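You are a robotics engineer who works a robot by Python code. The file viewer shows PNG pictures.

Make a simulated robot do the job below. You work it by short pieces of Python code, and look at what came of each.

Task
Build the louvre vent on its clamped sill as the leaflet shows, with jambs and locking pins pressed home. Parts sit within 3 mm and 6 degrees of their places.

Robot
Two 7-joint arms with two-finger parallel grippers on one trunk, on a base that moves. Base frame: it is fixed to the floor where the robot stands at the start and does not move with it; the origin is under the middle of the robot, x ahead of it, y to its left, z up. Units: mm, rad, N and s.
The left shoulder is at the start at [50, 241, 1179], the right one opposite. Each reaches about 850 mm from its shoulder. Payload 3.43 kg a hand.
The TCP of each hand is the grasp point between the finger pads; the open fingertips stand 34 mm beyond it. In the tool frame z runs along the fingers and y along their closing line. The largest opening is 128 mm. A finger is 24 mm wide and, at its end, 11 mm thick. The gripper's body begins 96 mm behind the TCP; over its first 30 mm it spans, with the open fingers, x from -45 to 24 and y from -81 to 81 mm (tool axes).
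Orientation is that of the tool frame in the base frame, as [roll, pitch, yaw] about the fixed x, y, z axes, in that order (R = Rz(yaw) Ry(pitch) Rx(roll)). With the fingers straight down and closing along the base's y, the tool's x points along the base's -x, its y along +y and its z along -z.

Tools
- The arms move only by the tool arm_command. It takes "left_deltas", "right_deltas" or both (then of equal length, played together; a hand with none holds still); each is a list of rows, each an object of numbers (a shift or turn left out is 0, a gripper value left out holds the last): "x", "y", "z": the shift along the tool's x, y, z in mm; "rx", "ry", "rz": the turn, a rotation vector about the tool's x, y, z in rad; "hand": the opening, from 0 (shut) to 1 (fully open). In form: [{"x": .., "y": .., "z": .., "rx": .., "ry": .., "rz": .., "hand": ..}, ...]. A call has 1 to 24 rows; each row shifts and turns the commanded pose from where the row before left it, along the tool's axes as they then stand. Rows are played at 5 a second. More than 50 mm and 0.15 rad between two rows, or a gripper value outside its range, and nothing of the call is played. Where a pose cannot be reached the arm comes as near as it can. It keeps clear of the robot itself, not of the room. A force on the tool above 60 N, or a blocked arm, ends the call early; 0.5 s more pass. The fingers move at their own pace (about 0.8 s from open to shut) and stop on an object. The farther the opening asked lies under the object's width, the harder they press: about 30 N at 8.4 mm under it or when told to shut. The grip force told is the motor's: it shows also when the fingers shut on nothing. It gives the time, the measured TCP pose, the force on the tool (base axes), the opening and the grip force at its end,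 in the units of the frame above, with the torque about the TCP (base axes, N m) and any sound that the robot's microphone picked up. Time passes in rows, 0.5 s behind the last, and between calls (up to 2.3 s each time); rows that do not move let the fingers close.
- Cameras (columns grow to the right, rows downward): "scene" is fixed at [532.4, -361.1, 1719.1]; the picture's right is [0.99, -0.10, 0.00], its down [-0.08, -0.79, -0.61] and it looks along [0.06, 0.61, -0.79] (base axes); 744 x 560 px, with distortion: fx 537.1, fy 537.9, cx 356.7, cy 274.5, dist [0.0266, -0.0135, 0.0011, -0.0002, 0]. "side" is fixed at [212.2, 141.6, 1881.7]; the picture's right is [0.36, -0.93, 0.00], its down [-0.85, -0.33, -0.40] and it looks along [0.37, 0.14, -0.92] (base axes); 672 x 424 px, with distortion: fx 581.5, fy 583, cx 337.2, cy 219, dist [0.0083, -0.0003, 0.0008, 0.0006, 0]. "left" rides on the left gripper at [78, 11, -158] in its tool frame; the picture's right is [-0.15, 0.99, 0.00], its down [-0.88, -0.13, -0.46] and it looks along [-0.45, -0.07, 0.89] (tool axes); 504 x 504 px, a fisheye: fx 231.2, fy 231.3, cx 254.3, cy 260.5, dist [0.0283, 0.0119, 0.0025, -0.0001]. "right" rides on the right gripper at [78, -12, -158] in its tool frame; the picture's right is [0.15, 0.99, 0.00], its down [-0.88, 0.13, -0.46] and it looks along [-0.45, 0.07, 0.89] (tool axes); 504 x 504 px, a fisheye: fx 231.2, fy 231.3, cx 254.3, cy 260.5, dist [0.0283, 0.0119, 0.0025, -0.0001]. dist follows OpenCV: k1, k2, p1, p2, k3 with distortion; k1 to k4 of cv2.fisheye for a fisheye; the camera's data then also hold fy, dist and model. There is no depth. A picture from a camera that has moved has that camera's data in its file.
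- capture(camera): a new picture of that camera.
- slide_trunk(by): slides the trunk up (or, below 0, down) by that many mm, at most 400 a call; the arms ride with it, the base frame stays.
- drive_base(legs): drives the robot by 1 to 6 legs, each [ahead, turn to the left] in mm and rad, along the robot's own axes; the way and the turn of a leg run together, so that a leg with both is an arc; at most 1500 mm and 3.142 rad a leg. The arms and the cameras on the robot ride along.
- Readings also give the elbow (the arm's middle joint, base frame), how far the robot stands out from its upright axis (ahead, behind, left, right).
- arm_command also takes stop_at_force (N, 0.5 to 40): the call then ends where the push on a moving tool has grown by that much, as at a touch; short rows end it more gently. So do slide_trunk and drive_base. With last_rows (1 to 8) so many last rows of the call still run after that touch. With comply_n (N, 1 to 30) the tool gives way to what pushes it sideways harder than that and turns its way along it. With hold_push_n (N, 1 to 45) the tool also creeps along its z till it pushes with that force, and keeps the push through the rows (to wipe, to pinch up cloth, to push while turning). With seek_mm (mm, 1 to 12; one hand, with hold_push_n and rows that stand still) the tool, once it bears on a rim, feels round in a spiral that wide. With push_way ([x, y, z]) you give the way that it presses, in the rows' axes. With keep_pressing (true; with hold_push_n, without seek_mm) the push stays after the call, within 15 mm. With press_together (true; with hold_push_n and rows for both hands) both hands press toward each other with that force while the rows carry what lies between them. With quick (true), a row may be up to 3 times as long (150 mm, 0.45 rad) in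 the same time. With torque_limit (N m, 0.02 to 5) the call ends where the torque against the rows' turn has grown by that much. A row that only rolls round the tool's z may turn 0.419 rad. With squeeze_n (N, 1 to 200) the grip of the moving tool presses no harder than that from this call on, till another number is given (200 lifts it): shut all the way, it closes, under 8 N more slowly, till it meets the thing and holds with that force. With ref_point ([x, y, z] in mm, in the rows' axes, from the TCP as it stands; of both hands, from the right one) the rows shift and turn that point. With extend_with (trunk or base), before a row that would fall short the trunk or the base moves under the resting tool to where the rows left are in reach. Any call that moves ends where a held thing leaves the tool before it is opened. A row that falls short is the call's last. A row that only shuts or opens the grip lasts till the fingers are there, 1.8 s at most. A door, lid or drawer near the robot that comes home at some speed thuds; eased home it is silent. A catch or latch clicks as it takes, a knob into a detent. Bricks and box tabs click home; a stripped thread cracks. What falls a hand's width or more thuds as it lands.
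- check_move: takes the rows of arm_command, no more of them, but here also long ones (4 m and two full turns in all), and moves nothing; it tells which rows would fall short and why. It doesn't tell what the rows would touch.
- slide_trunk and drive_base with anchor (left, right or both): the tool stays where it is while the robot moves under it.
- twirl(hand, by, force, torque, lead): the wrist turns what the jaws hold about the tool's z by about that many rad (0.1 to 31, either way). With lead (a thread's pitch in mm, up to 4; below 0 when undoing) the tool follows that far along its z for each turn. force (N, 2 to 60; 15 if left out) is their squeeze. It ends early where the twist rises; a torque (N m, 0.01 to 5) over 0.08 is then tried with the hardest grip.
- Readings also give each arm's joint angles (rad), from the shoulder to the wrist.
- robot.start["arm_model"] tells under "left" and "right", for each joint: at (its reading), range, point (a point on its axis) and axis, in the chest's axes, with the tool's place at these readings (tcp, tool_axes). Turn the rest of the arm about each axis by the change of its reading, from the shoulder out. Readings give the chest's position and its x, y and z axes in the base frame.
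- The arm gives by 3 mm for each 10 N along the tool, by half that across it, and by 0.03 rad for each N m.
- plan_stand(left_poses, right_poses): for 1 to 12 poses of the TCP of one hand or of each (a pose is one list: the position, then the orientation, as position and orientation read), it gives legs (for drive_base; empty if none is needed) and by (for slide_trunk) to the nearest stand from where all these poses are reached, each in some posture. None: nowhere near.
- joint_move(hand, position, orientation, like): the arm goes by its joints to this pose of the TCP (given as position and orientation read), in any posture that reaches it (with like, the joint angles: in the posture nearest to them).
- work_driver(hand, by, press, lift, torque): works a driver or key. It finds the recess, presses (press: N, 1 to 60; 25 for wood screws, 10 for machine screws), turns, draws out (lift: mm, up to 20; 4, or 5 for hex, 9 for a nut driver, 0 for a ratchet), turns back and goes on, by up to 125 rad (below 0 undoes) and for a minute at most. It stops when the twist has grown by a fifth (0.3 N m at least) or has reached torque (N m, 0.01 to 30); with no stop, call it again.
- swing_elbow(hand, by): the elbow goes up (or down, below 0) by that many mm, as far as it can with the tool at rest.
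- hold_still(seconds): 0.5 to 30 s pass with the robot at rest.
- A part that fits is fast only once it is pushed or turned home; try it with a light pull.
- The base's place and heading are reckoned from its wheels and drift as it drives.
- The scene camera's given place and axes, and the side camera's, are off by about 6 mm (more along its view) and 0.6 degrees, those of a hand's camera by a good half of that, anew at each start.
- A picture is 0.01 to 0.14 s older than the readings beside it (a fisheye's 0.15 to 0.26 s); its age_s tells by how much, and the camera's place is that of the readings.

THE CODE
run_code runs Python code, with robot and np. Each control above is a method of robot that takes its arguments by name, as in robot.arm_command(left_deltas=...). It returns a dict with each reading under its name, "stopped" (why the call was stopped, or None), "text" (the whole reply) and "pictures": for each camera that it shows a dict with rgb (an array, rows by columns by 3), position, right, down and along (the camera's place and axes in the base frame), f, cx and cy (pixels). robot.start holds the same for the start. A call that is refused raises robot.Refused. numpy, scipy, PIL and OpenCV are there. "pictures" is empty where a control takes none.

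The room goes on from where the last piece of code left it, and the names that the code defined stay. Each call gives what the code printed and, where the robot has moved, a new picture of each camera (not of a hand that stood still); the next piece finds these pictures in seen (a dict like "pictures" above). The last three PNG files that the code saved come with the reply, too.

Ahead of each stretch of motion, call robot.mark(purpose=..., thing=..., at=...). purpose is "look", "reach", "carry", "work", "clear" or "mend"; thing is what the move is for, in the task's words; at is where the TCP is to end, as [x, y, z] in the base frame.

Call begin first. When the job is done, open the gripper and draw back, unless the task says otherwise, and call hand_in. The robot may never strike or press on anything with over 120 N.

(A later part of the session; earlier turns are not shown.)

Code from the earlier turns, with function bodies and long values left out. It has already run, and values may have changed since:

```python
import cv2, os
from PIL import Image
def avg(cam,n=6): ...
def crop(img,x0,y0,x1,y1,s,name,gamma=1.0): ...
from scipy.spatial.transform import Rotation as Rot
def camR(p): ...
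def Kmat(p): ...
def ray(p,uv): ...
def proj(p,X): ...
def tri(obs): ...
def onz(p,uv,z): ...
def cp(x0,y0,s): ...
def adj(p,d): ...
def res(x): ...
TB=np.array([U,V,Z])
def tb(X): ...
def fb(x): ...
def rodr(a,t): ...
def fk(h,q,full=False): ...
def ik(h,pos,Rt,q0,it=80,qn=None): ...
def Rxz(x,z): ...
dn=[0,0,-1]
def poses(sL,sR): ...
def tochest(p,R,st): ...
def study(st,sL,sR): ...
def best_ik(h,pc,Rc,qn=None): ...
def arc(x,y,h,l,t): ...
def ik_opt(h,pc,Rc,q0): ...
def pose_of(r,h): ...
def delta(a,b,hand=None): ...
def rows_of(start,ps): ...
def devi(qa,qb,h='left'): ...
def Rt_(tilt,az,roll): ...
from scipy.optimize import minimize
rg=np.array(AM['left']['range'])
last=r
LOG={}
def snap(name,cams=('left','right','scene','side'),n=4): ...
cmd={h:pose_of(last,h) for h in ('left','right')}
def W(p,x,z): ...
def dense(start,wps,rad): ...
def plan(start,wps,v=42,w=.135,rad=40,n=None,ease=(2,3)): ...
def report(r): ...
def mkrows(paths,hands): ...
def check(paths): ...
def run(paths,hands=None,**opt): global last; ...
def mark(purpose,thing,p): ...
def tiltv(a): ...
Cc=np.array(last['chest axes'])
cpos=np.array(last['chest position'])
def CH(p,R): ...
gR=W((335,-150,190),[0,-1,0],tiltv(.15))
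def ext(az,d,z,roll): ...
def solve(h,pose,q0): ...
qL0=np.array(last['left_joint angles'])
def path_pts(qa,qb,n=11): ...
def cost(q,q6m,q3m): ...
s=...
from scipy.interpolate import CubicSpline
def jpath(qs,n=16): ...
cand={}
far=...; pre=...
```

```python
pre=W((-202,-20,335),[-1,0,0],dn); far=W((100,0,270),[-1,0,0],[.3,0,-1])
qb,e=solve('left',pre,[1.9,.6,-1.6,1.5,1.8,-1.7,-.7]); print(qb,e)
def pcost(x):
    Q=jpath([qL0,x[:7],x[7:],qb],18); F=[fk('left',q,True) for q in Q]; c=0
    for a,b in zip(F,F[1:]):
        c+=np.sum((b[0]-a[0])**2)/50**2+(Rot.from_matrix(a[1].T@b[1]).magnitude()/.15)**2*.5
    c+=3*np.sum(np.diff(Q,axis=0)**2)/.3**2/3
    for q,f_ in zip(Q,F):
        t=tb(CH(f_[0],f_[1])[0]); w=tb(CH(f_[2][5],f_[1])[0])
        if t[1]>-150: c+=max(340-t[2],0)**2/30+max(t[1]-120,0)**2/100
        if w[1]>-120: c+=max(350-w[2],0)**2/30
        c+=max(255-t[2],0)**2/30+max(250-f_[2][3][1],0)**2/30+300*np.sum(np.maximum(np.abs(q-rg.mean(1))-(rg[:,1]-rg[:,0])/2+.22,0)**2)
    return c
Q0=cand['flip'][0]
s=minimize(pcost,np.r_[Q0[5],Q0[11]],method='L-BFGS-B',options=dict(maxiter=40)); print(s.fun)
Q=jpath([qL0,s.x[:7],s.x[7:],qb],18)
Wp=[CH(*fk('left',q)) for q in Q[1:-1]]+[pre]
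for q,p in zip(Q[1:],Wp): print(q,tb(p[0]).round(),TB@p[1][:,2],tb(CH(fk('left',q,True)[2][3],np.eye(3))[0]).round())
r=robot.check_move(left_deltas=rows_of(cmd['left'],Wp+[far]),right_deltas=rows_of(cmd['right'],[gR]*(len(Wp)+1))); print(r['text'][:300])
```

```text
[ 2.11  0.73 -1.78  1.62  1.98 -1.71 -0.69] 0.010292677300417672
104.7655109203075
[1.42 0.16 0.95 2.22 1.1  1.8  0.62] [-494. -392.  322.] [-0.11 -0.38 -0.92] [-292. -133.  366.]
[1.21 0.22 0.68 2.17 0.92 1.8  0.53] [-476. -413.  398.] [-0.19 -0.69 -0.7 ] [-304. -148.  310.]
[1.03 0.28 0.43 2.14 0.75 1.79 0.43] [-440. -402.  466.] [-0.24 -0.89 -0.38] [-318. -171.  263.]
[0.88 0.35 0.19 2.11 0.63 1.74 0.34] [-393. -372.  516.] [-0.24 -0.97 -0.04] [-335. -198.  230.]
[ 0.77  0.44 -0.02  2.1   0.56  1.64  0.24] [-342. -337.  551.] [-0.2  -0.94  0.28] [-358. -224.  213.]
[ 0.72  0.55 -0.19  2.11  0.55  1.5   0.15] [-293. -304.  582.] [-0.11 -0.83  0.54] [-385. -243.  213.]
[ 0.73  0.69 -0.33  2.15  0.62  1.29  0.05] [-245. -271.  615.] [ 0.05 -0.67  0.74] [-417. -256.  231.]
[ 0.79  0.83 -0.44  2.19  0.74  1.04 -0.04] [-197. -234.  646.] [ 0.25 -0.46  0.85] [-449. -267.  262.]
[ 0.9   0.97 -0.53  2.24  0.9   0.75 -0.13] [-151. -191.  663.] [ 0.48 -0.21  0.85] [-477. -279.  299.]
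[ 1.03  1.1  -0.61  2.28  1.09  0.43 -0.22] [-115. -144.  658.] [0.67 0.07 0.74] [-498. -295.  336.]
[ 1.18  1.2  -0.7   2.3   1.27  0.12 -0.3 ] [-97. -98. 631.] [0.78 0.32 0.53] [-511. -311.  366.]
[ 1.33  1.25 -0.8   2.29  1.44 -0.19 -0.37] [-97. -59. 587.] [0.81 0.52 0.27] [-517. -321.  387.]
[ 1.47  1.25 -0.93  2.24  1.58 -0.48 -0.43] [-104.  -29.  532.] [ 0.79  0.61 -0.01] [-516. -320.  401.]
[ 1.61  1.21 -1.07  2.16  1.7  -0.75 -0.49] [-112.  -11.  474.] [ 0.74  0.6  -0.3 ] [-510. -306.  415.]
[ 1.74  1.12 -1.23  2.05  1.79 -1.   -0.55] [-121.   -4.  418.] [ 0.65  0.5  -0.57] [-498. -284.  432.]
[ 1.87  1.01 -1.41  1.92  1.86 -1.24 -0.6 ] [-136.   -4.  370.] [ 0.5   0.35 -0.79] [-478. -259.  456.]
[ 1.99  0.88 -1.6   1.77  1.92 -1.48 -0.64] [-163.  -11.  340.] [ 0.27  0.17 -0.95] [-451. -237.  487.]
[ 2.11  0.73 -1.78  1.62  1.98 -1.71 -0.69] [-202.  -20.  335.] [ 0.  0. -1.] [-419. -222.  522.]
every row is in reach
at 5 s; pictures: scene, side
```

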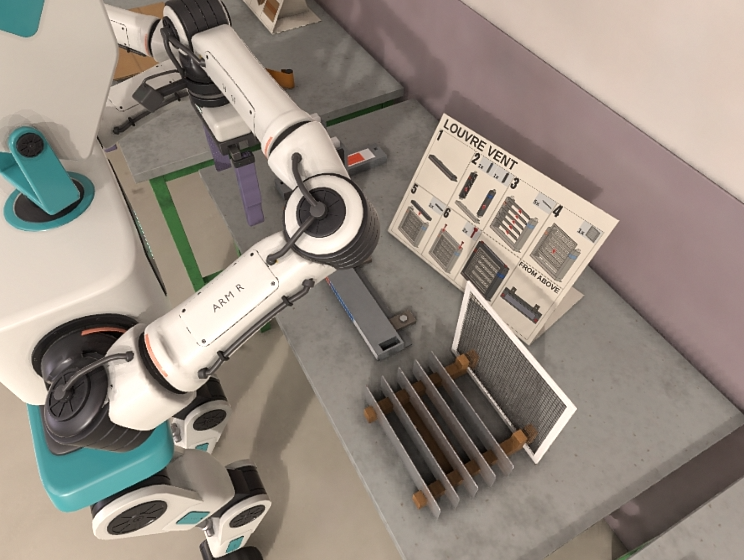

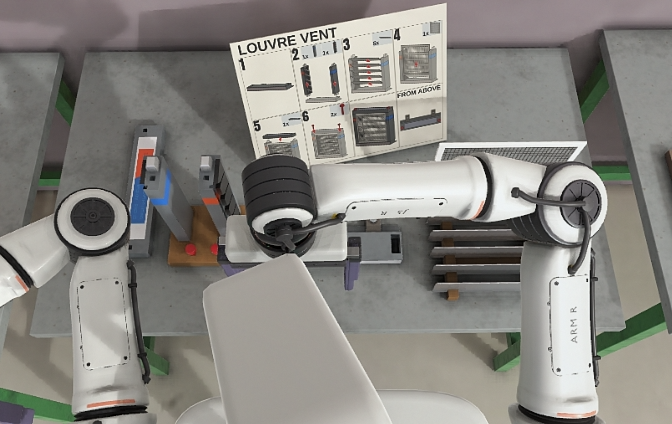

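```python
R0c=Cc@cmd['left'][1]
def sw(wr,el,az,roll):
    z=np.array([np.cos(el)*np.cos(az),np.cos(el)*np.sin(az),np.sin(el)]); ax=np.cross(dn,z)
    Rm=rodr(ax/np.linalg.norm(ax),el+np.pi/2)@rodr([0,0,1.],roll)@Rxz([-1,0,0],dn)
    return CH(np.array(wr)+236*z,Rm)
okc=[]
for el in (-.1,.15,.4):
  for az1,az2 in ((1.4,0.),(1.0,-.3),(1.7,.3),(.8,.1)):
    for w1,w2 in (((230,450,60),(330,300,60)),((260,430,0),(350,280,20)),((200,420,120),(300,280,120))):
        Wp=[sw(w1,el,az1,0),sw(w2,el,az2,az2-az1),pre]
        pp=plan(cmd['left'],Wp,rad=200); L=sum(np.linalg.norm(b[0]-a[0]) for a,b in zip(pp,pp[1:]))
        sub=pp[1::2][:22]+[pre,far]
        r=robot.check_move(left_deltas=rows_of(cmd['left'],sub),right_deltas=rows_of(cmd['right'],[gR]*len(sub)))
        ok=r['text'].startswith('every'); print(el,az1,az2,w1,len(pp),round(L),'OK' if ok else r['text'][:90])
        if ok: okc.append((len(pp),L,Wp,(el,az1,az2,w1)))
```

```text
-0.1 1.4 0.0 (230, 450, 60) 31 755 left hand would fall short: row 7, 8, 9, 11, 12, 13, 14, 15, 16, 17 (row 7: joint 4 at its
-0.1 1.4 0.0 (260, 430, 0) 31 705 left hand would fall short: row 9, 10, 11, 12, 13, 14, 15, 16, 17 (row 9: the arm would me
-0.1 1.4 0.0 (200, 420, 120) 31 784 left hand would fall short: row 6, 7, 8, 9, 10, 11, 12, 13, 14, 15, 16, 17 (row 6: joint 4
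-0.1 1.0 -0.3 (230, 450, 60) 31 737 left hand would fall short: row 10, 11, 12, 13, 14, 15, 16, 17 (row 10: the arm would meet
-0.1 1.0 -0.3 (260, 430, 0) 31 703 left hand would fall short: row 6, 7, 8, 9, 10, 11, 12, 13, 14, 15, 16, 17 (row 6: the arm
-0.1 1.0 -0.3 (200, 420, 120) 31 769 left hand would fall short: row 7, 8, 9, 10, 11, 12, 13, 14, 15, 16, 17 (row 7: joint 4 at
-0.1 1.7 0.3 (230, 450, 60) 31 761 left hand would fall short: row 11, 12, 13, 14, 15, 16, 17 (row 11: the arm would meet the
-0.1 1.7 0.3 (260, 430, 0) 31 697 left hand would fall short: row 12, 13, 14, 15, 16, 17 (row 12: the arm would meet the rob
-0.1 1.7 0.3 (200, 420, 120) 31 793 left hand would fall short: row 7, 8, 9, 11, 12, 13, 14, 15, 16, 17 (row 7: joint 4 at its
-0.1 0.8 0.1 (230, 450, 60) 30 720 left hand would fall short: row 9, 10, 11, 12, 13, 14, 15, 16, 17 (row 9: the arm would me
-0.1 0.8 0.1 (260, 430, 0) 30 691 left hand would fall short: row 6, 7, 8, 9, 10, 11, 12, 13, 14, 15, 16, 17 (row 6: the arm
-0.1 0.8 0.1 (200, 420, 120) 30 737 left hand would fall short: row 7, 9, 10, 11, 12, 13, 14, 15, 16, 17 (row 7: the arm would
0.15 1.4 0.0 (230, 450, 60) 35 830 left hand would fall short: row 8, 9, 10, 11, 12, 13, 14, 15, 16, 17, 18, 19 (row 8: joint
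0.15 1.4 0.0 (260, 430, 0) 35 763 left hand would fall short: row 6, 7, 8, 9, 10, 11, 12, 13, 14, 15, 16, 17, 18, 19 (row 6:
0.15 1.4 0.0 (200, 420, 120) 35 880 left hand would fall short: row 7, 8, 9, 10, 11, 12, 13, 14, 15, 16, 17, 18, 19 (row 7: jo
0.15 1.0 -0.3 (230, 450, 60) 34 813 left hand would fall short: row 7, 8, 9, 10, 11, 12, 13, 14, 15, 16, 17, 18, 19 (row 7: th
0.15 1.0 -0.3 (260, 430, 0) 34 760 left hand would fall short: row 5, 6, 7, 8, 9, 10, 11, 12, 13, 14, 15, 16, 17, 18, 19 (row
0.15 1.0 -0.3 (200, 420, 120) 34 862 left hand would fall short: row 7, 8, 9, 10, 11, 12, 13, 14, 15, 16, 17, 18, 19 (row 7: jo
0.15 1.7 0.3 (230, 450, 60) 35 836 left hand would fall short: row 13, 14, 15, 16, 17, 18, 19 (row 13: the arm would meet the
0.15 1.7 0.3 (260, 430, 0) 34 754 left hand would fall short: row 13, 14, 15, 16, 17, 18, 19 (row 13: the arm would meet the
0.15 1.7 0.3 (200, 420, 120) 35 889 left hand would fall short: row 8, 9, 10, 11, 13, 14, 15, 16, 17, 18, 19 (row 8: joint 4 a
0.15 0.8 0.1 (230, 450, 60) 33 785 left hand would fall short: row 7, 8, 9, 10, 11, 12, 13, 14, 15, 16, 17, 18 (row 7: the ar
0.15 0.8 0.1 (260, 430, 0) 33 738 left hand would fall short: row 5, 6, 7, 8, 9, 10, 11, 12, 13, 14, 15, 16, 17, 18 (row 5: 
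0.15 0.8 0.1 (200, 420, 120) 33 824 left hand would fall short: row 8, 9, 10, 11, 12, 13, 14, 15, 16, 17, 18 (row 8: the arm w
0.4 1.4 0.0 (230, 450, 60) 38 891 left hand would fall short: row 6, 7, 8, 9, 10, 11, 12, 13, 14, 15, 16, 17, 18, 19, 20, 21
0.4 1.4 0.0 (260, 430, 0) 38 808 left hand would fall short: row 5, 6, 7, 8, 9, 10, 11, 12, 13, 14, 15, 16, 17, 18, 19, 20,
0.4 1.4 0.0 (200, 420, 120) 38 960 left hand would fall short: row 6, 7, 8, 9, 10, 11, 12, 13, 14, 15, 16, 17, 18, 19, 20, 21
0.4 1.0 -0.3 (230, 450, 60) 38 873 left hand would fall short: row 5, 6, 7, 8, 9, 10, 11, 12, 13, 14, 15, 16, 17, 18, 19, 20,
0.4 1.0 -0.3 (260, 430, 0) 37 806 left hand would fall short: row 4, 5, 6, 7, 8, 9, 10, 11, 12, 13, 14, 15, 16, 17, 18, 19, 
0.4 1.0 -0.3 (200, 420, 120) 38 945 left hand would fall short: row 6, 7, 8, 9, 10, 11, 12, 13, 14, 15, 16, 17, 18, 19, 20, 21
0.4 1.7 0.3 (230, 450, 60) 38 896 left hand would fall short: row 14, 15, 16, 17, 18, 19, 20, 21 (row 14: the arm would meet
0.4 1.7 0.3 (260, 430, 0) 38 803 left hand would fall short: row 15, 16, 17, 18, 19, 20, 21 (row 15: the arm would meet the
0.4 1.7 0.3 (200, 420, 120) 38 966 left hand would fall short: row 8, 9, 10, 11, 12, 13, 14, 15, 16, 17, 18, 19, 20, 21 (row 
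0.4 0.8 0.1 (230, 450, 60) 36 844 left hand would fall short: row 6, 7, 8, 9, 10, 11, 12, 13, 14, 15, 16, 17, 18, 19, 20 (ro
0.4 0.8 0.1 (260, 430, 0) 36 780 left hand would fall short: row 4, 5, 6, 7, 8, 9, 10, 11, 12, 13, 14, 15, 16, 17, 18, 19, 
0.4 0.8 0.1 (200, 420, 120) 36 902 left hand would fall short: row 6, 7, 8, 9, 10, 11, 12, 13, 14, 15, 16, 17, 18, 19, 20 (ro
at 5 s; pictures: scene, side
```

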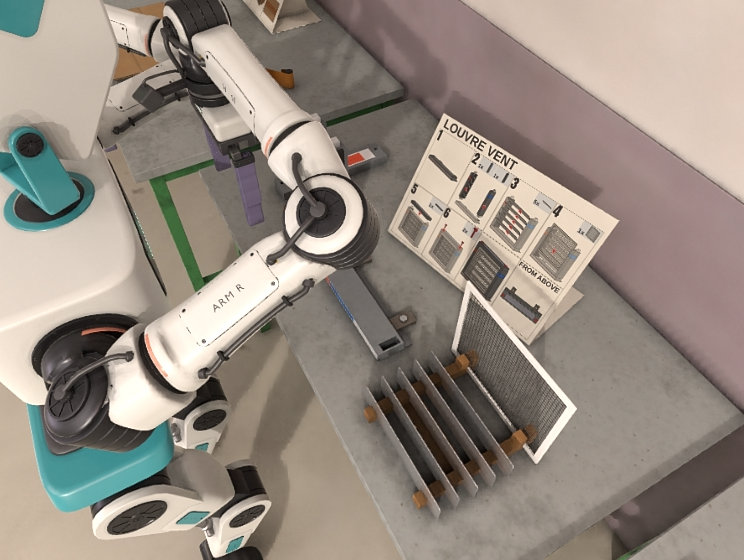

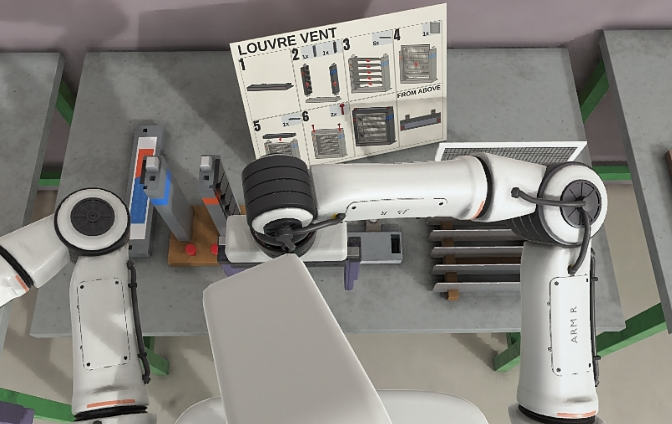

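```python
pre=W((-202,-30,345),[-1,0,0],[0.12,0,-1])
qb,e=solve('left',pre,[1.9,.6,-1.6,1.5,1.8,-1.7,-.7]); print(qb,e)
cand={}
for nm,qs in [('lin',[qL0,(qL0+qb)/2,qb]),('a',[qL0,[.9,.6,-.1,1.9,1.5,0,0],qb]),('b',[qL0,[.7,.6,0,2.0,1.5,0,0],qb]),('c',[qL0,[.9,.8,0,1.7,1.6,0,0],qb]),('d',[qL0,[.8,.6,0.1,1.7,1.8,0,0],qb])]:
    Q=jpath(qs,20); Wp=[CH(*fk('left',q)) for q in Q[1:-1]]+[pre]
    pp=plan(cmd['left'],Wp,rad=200,w=.145,v=48); L=sum(np.linalg.norm(b[0]-a[0]) for a,b in zip(pp,pp[1:]))
    r=robot.check_move(left_deltas=rows_of(cmd['left'],Wp+[far]),right_deltas=rows_of(cmd['right'],[gR]*(len(Wp)+1))); print(nm,len(pp),round(L),r['text'][:160])
    print([tuple(tb(p[0]).round().astype(int).tolist()) for p in Wp[1::2]]); cand[nm]=(Q,Wp,pp)
```

```text
[ 2.08  0.82 -1.7   1.65  2.02 -1.69 -0.7 ] 0.010259365494551226
lin 45 1962 every row is in reach
[(-594, -404, 380), (-619, -473, 560), (-541, -515, 749), (-378, -503, 888), (-184, -424, 937), (-26, -295, 887), (49, -153, 760), (26, -45, 598), (-72, -3, 447), (-202, -30, 345)]
a 47 1681 every row is in reach
[(-591, -432, 364), (-623, -429, 551), (-565, -304, 713), (-433, -124, 770), (-267, 19, 718), (-118, 80, 609), (-31, 76, 490), (-26, 46, 391), (-94, 13, 339), (-202, -30, 345)]
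b 47 1645 every row is in reach
[(-583, -443, 352), (-614, -443, 530), (-566, -312, 681), (-445, -127, 724), (-283, 16, 666), (-127, 69, 563), (-28, 57, 454), (-16, 25, 364), (-86, 1, 323), (-202, -30, 345)]
c 48 1685 every row is in reach
[(-609, -437, 362), (-662, -440, 552), (-634, -311, 719), (-539, -115, 775), (-410, 53, 721), (-274, 137, 617), (-164, 141, 510), (-108, 94, 419), (-125, 32, 358), (-202, -30, 345)]
d 49 1669 every row is in reach
[(-617, -409, 347), (-688, -381, 507), (-675, -242, 644), (-576, -59, 696), (-416, 83, 668), (-236, 136, 602), (-96, 114, 518), (-43, 61, 427), (-88, 14, 359), (-202, -30, 345)]
at 5 s; pictures: scene, side
```

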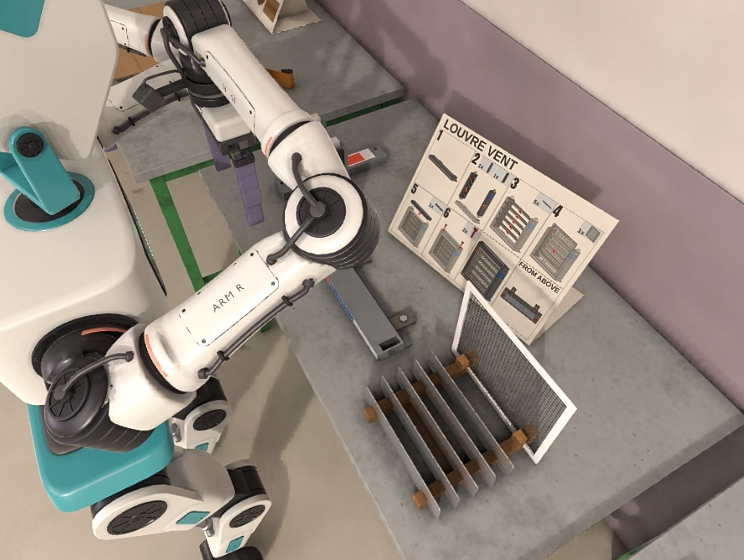

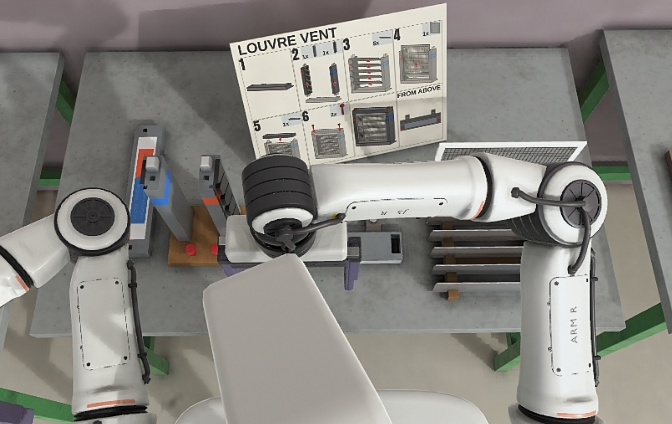

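```python
Q,Wp,pp=cand['b']
gR=W((450,-150,190),[-1,0,0],dn)
pr_=plan(cmd['right'],[gR]); print(len(pr_))
r=check({'left':pp[:24],'right':pr_})
if r['text'].startswith('every'):
    mark('reach','jamb (orange)',pre[0])
    run({'left':pp[:24],'right':pr_},hands={'right':{5:0.2}})
    print(Q[8:13])
```

```text
15
check: every row is in reach
t 10.5 stopped: None chest [153.0, 119.6, 1177.7] {}
  left at [-391.1  -69.5  708.5] -cmd [-2.4 -0.1 -1.5] rot [ 2.  3. -2.] F [ 0.2 -0.1 -0.4] M [ 0.01 -0.03 -0.02] w 127.8 0.1 q [0.696, 0.463, 0.244, 2.047, 1.173, 0.141, 0.332]
  right at [ 449.9 -151.1  190.7] -cmd [-0.1 -1.1  0.7] rot [-1. -2.  1.] F [ 0.   0.  -0.6] M [-0.    0.02  0.01] w 25.6 0.0 q [1.698, 1.587, -1.616, 2.058, -1.534, 1.646, -1.112]
  >> left joints allow a turn about the tool's z of: [5.76, -2.793]
  >> right joints allow a turn about the tool's z of: [4.014, -1.745]
[[ 0.72  0.52  0.28  2.06  1.44  0.35  0.14]
 [ 0.69  0.56  0.14  2.03  1.47  0.17  0.07]
 [ 0.7   0.6   0.    2.    1.5   0.    0.  ]
 [ 0.74  0.63 -0.15  1.97  1.54 -0.17 -0.07]
 [ 0.81  0.66 -0.31  1.94  1.58 -0.35 -0.14]]
at 10 s; pictures: scene, right, left, side
```

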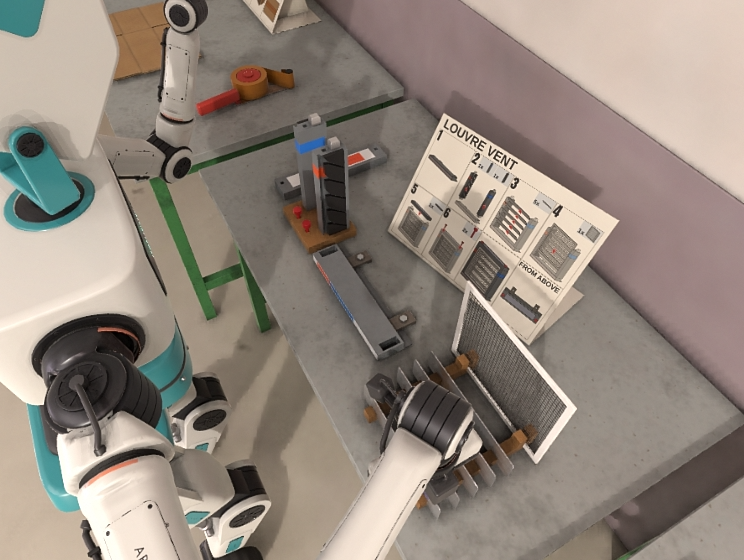

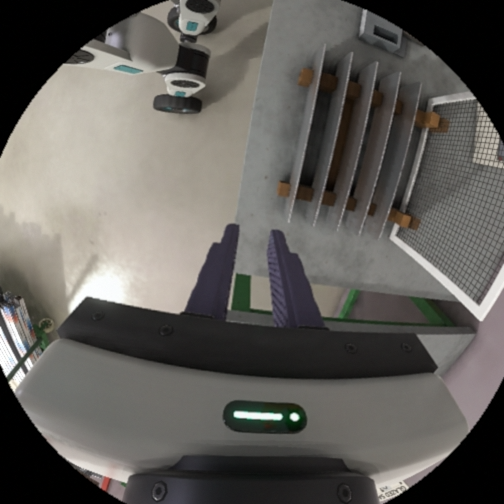

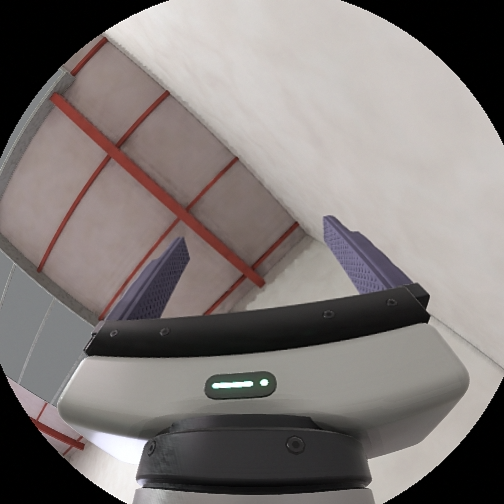

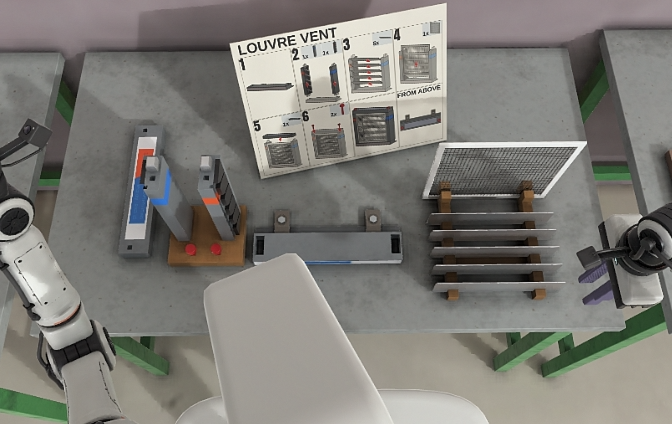

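```python
snap('B',('right','scene','side'),6)
qa=np.array(last['left_joint angles'])
pre=W((-202,-40,335),[-1,0,0],[0.1,0,-1])
qb,e=solve('left',pre,[1.9,.6,-1.6,1.5,1.8,-1.7,-.7])
qm=(qa+qb)/2+np.array([-.05,.22,0,0,0,0,0])
Q=jpath([qa,qm,qb],14); Wp=[CH(*fk('left',q)) for q in Q[1:-1]]+[pre]
pp=plan(cmd['left'],Wp,rad=200,w=.145,v=48,ease=(1,3)); print(len(pp),[tuple(tb(p[0]).round().astype(int).tolist()) for p in Wp])
r=robot.check_move(left_deltas=rows_of(cmd['left'],Wp+[far])); print(r['text'])
if r['text'].startswith('every') and min(tb(p[0])[2] for p in pp)>320:
    run({'left':pp},hands={'left':{8:0.7}})
```

```text
24 [(-319, -39, 722), (-251, -12, 719), (-192, 10, 700), (-145, 30, 668), (-111, 45, 626), (-91, 55, 578), (-81, 60, 530), (-79, 58, 484), (-85, 51, 441), (-96, 38, 404), (-115, 22, 374), (-139, 3, 352), (-168, -18, 338), (-202, -40, 335)]
every row is in reach
t 16.4 stopped: None chest [153.3, 119.0, 1181.0] {}
  left at [-202.3  -39.1  336. ] -cmd [-0.3  0.9  1. ] rot [-1. -3.  1.] F [-0.2  0.6  0.7] M [-0.01  0.03 -0.02] w 89.9 0.1 q [1.77, 0.826, -1.299, 1.71, 1.84, -1.878, -0.592]
  right at [ 449.8 -151.   190.3] -cmd [-0.2 -1.   0.3] rot [-1. -2.  3.] F [-0.4 -1.1  0.3] M [ 0.02  0.03 -0.01] w 25.6 0.0 q [1.696, 1.587, -1.618, 2.059, -1.538, 1.641, -1.11]
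  >> left joints allow a turn about the tool's z of: [2.443, -3.665]
at 16 s; pictures: scene, left, side
```

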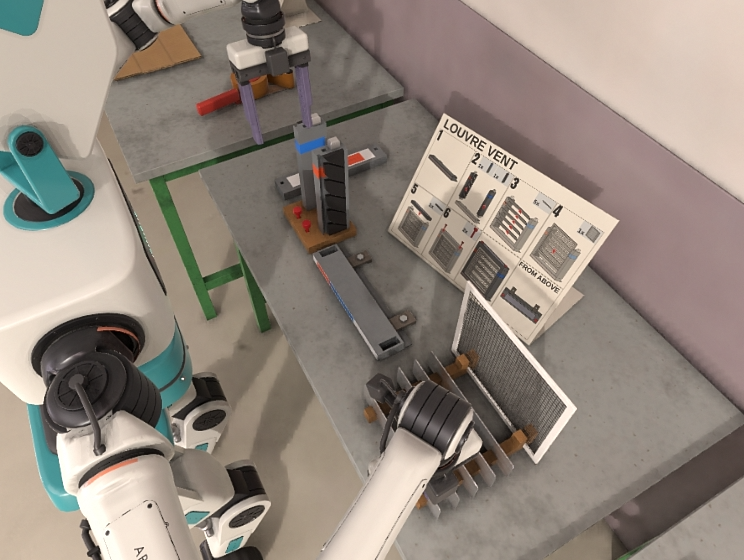

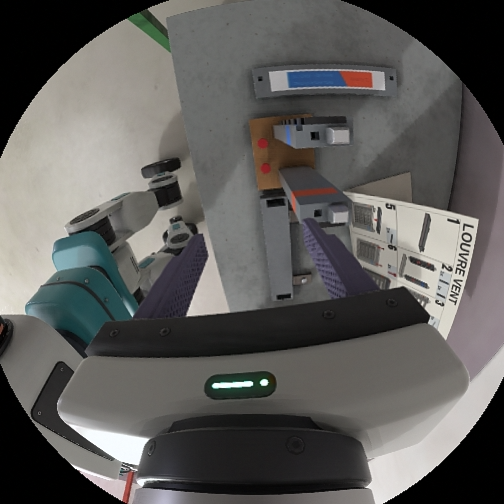

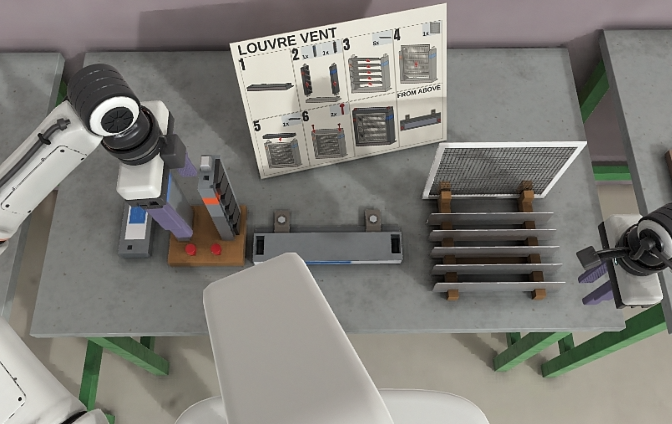

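```python
d=snap('C',n=6)
def gridcrop(img,x0,y0,x1,y1,s,name,gamma=0.8,pts=None,lines=None,step=10):
    c=cv2.resize(img[y0:y1,x0:x1],None,fx=s,fy=s,interpolation=cv2.INTER_CUBIC)
    c=np.ascontiguousarray((255*(c/255.)**gamma).astype(np.uint8))
    f=lambda p:(int(round(((p[0]-x0+.5)*s-.5)*16)),int(round(((p[1]-y0+.5)*s-.5)*16)))
    for L in (lines or []):
        col=(0,255,0)
        if isinstance(L,tuple): L,col=L
        for a,b in zip(L,L[1:]):
            if max(abs(a[0]),abs(a[1]),abs(b[0]),abs(b[1]))<3000: cv2.line(c,f(a),f(b),col,1,cv2.LINE_AA,4)
    for p in (pts if pts is not None else []): cv2.circle(c,f(p),3*16,(255,255,0),1,cv2.LINE_AA,4)
    Image.fromarray(c).save(name)
gridcrop(d['left']['rgb'],240,55,405,200,8,'c1.png')
gridcrop(d['left']['rgb'],240,160,380,315,8,'c2.png')
gridcrop(LOG['A']['right']['rgb'],165,220,365,340,7,'c3.png')
```

```text
at 16 s; pictures: c1.png, c2.png, c3.png
```

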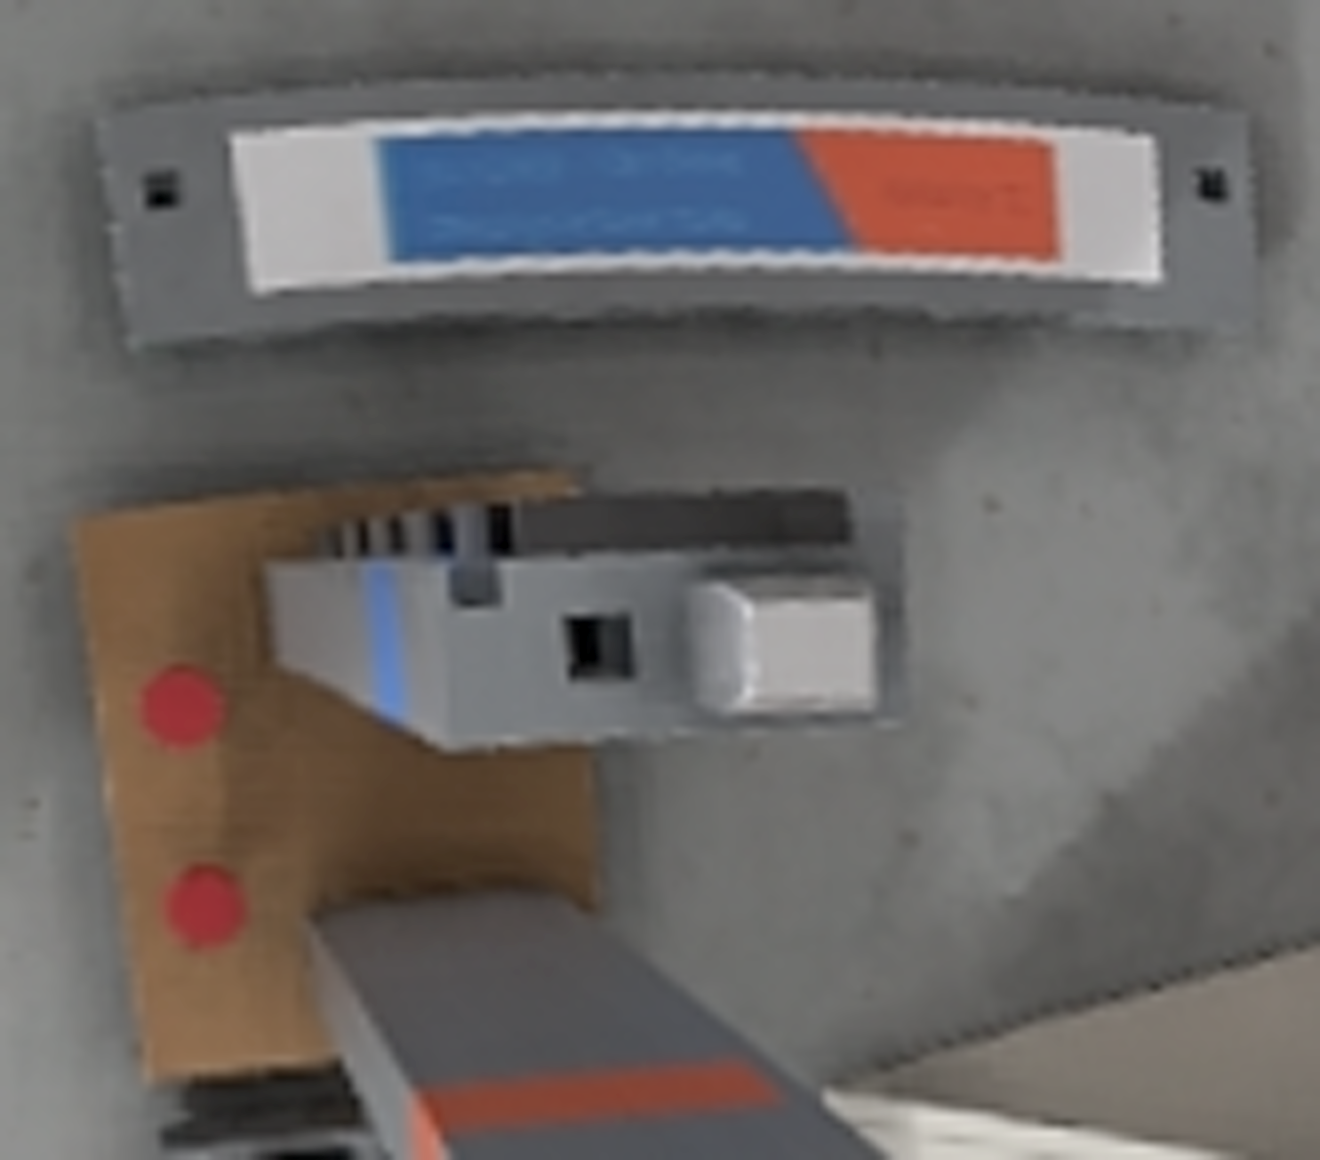

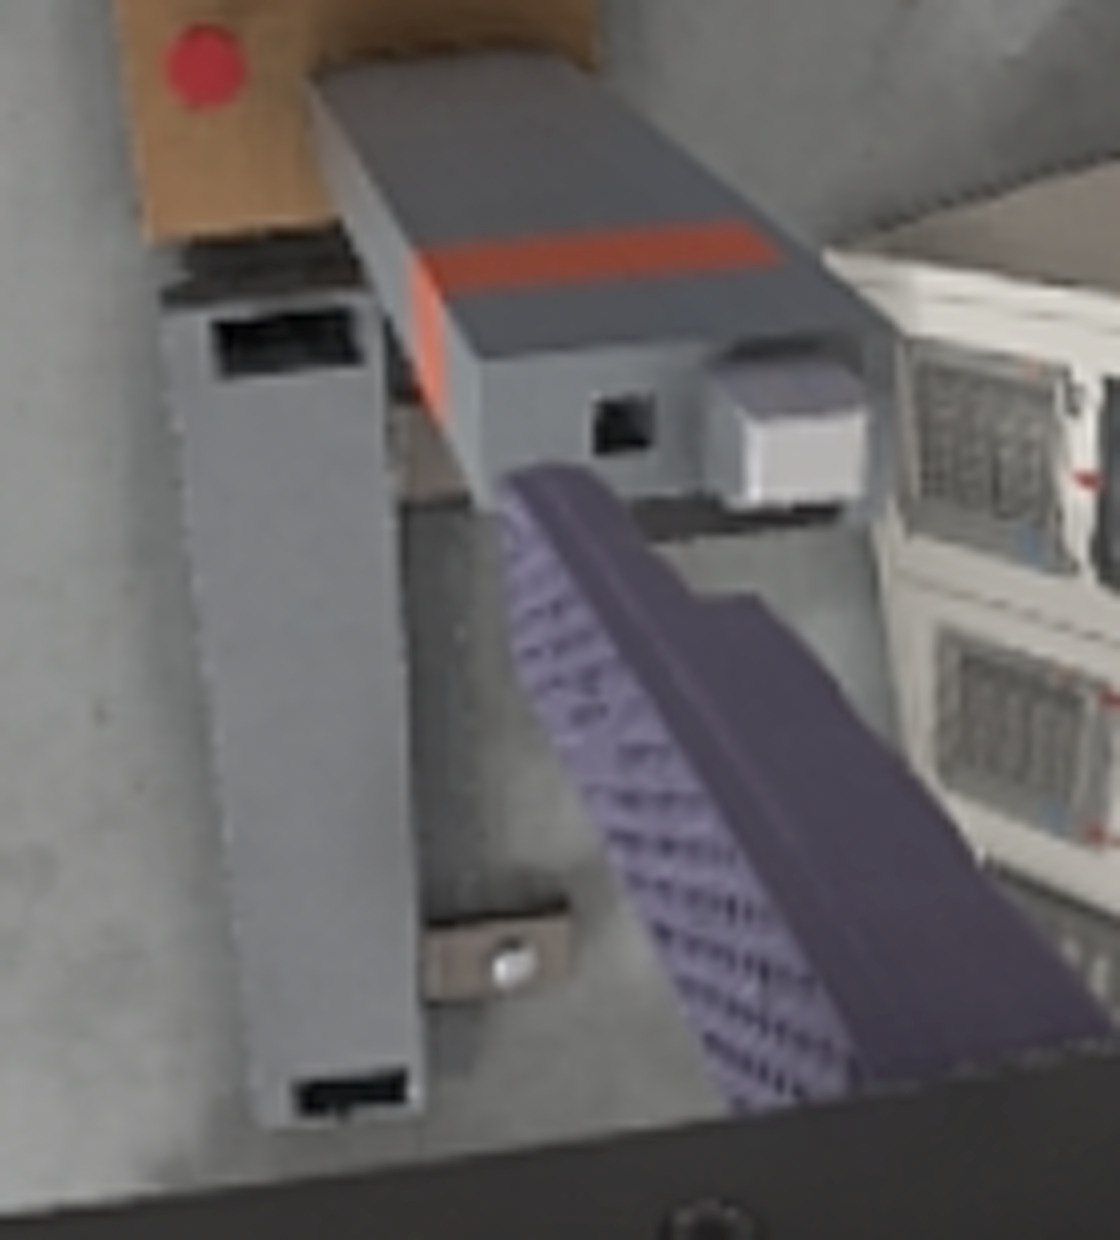

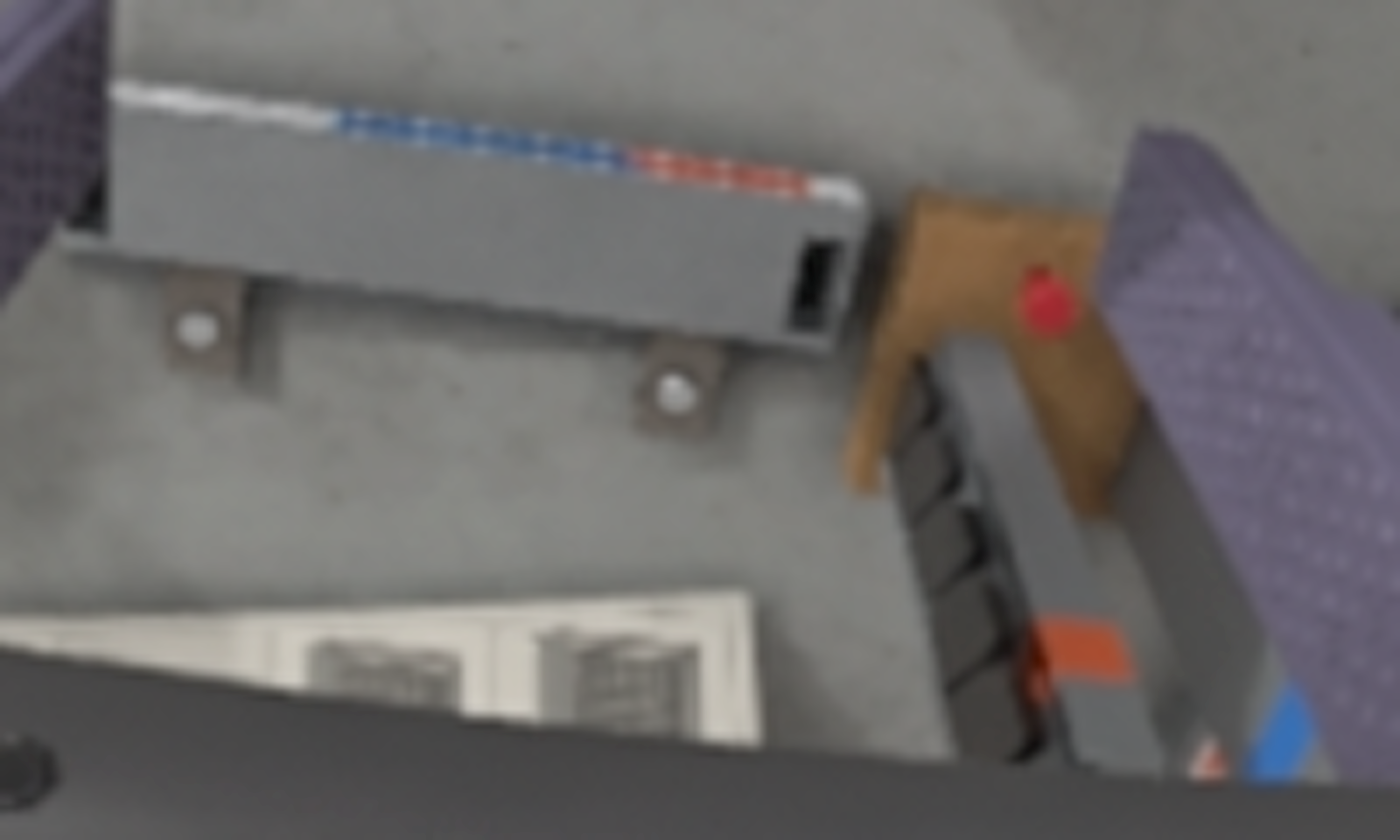

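```python
gridcrop(d['right']['rgb'],270,0,504,250,6,'c1.png')
gridcrop(d['scene']['rgb'],220,20,360,170,8,'c2.png')
gridcrop(LOG['A']['right']['rgb'],30,180,190,320,8,'c3.png')
```

```text
at 16 s; pictures: c1.png, c2.png, c3.png
```

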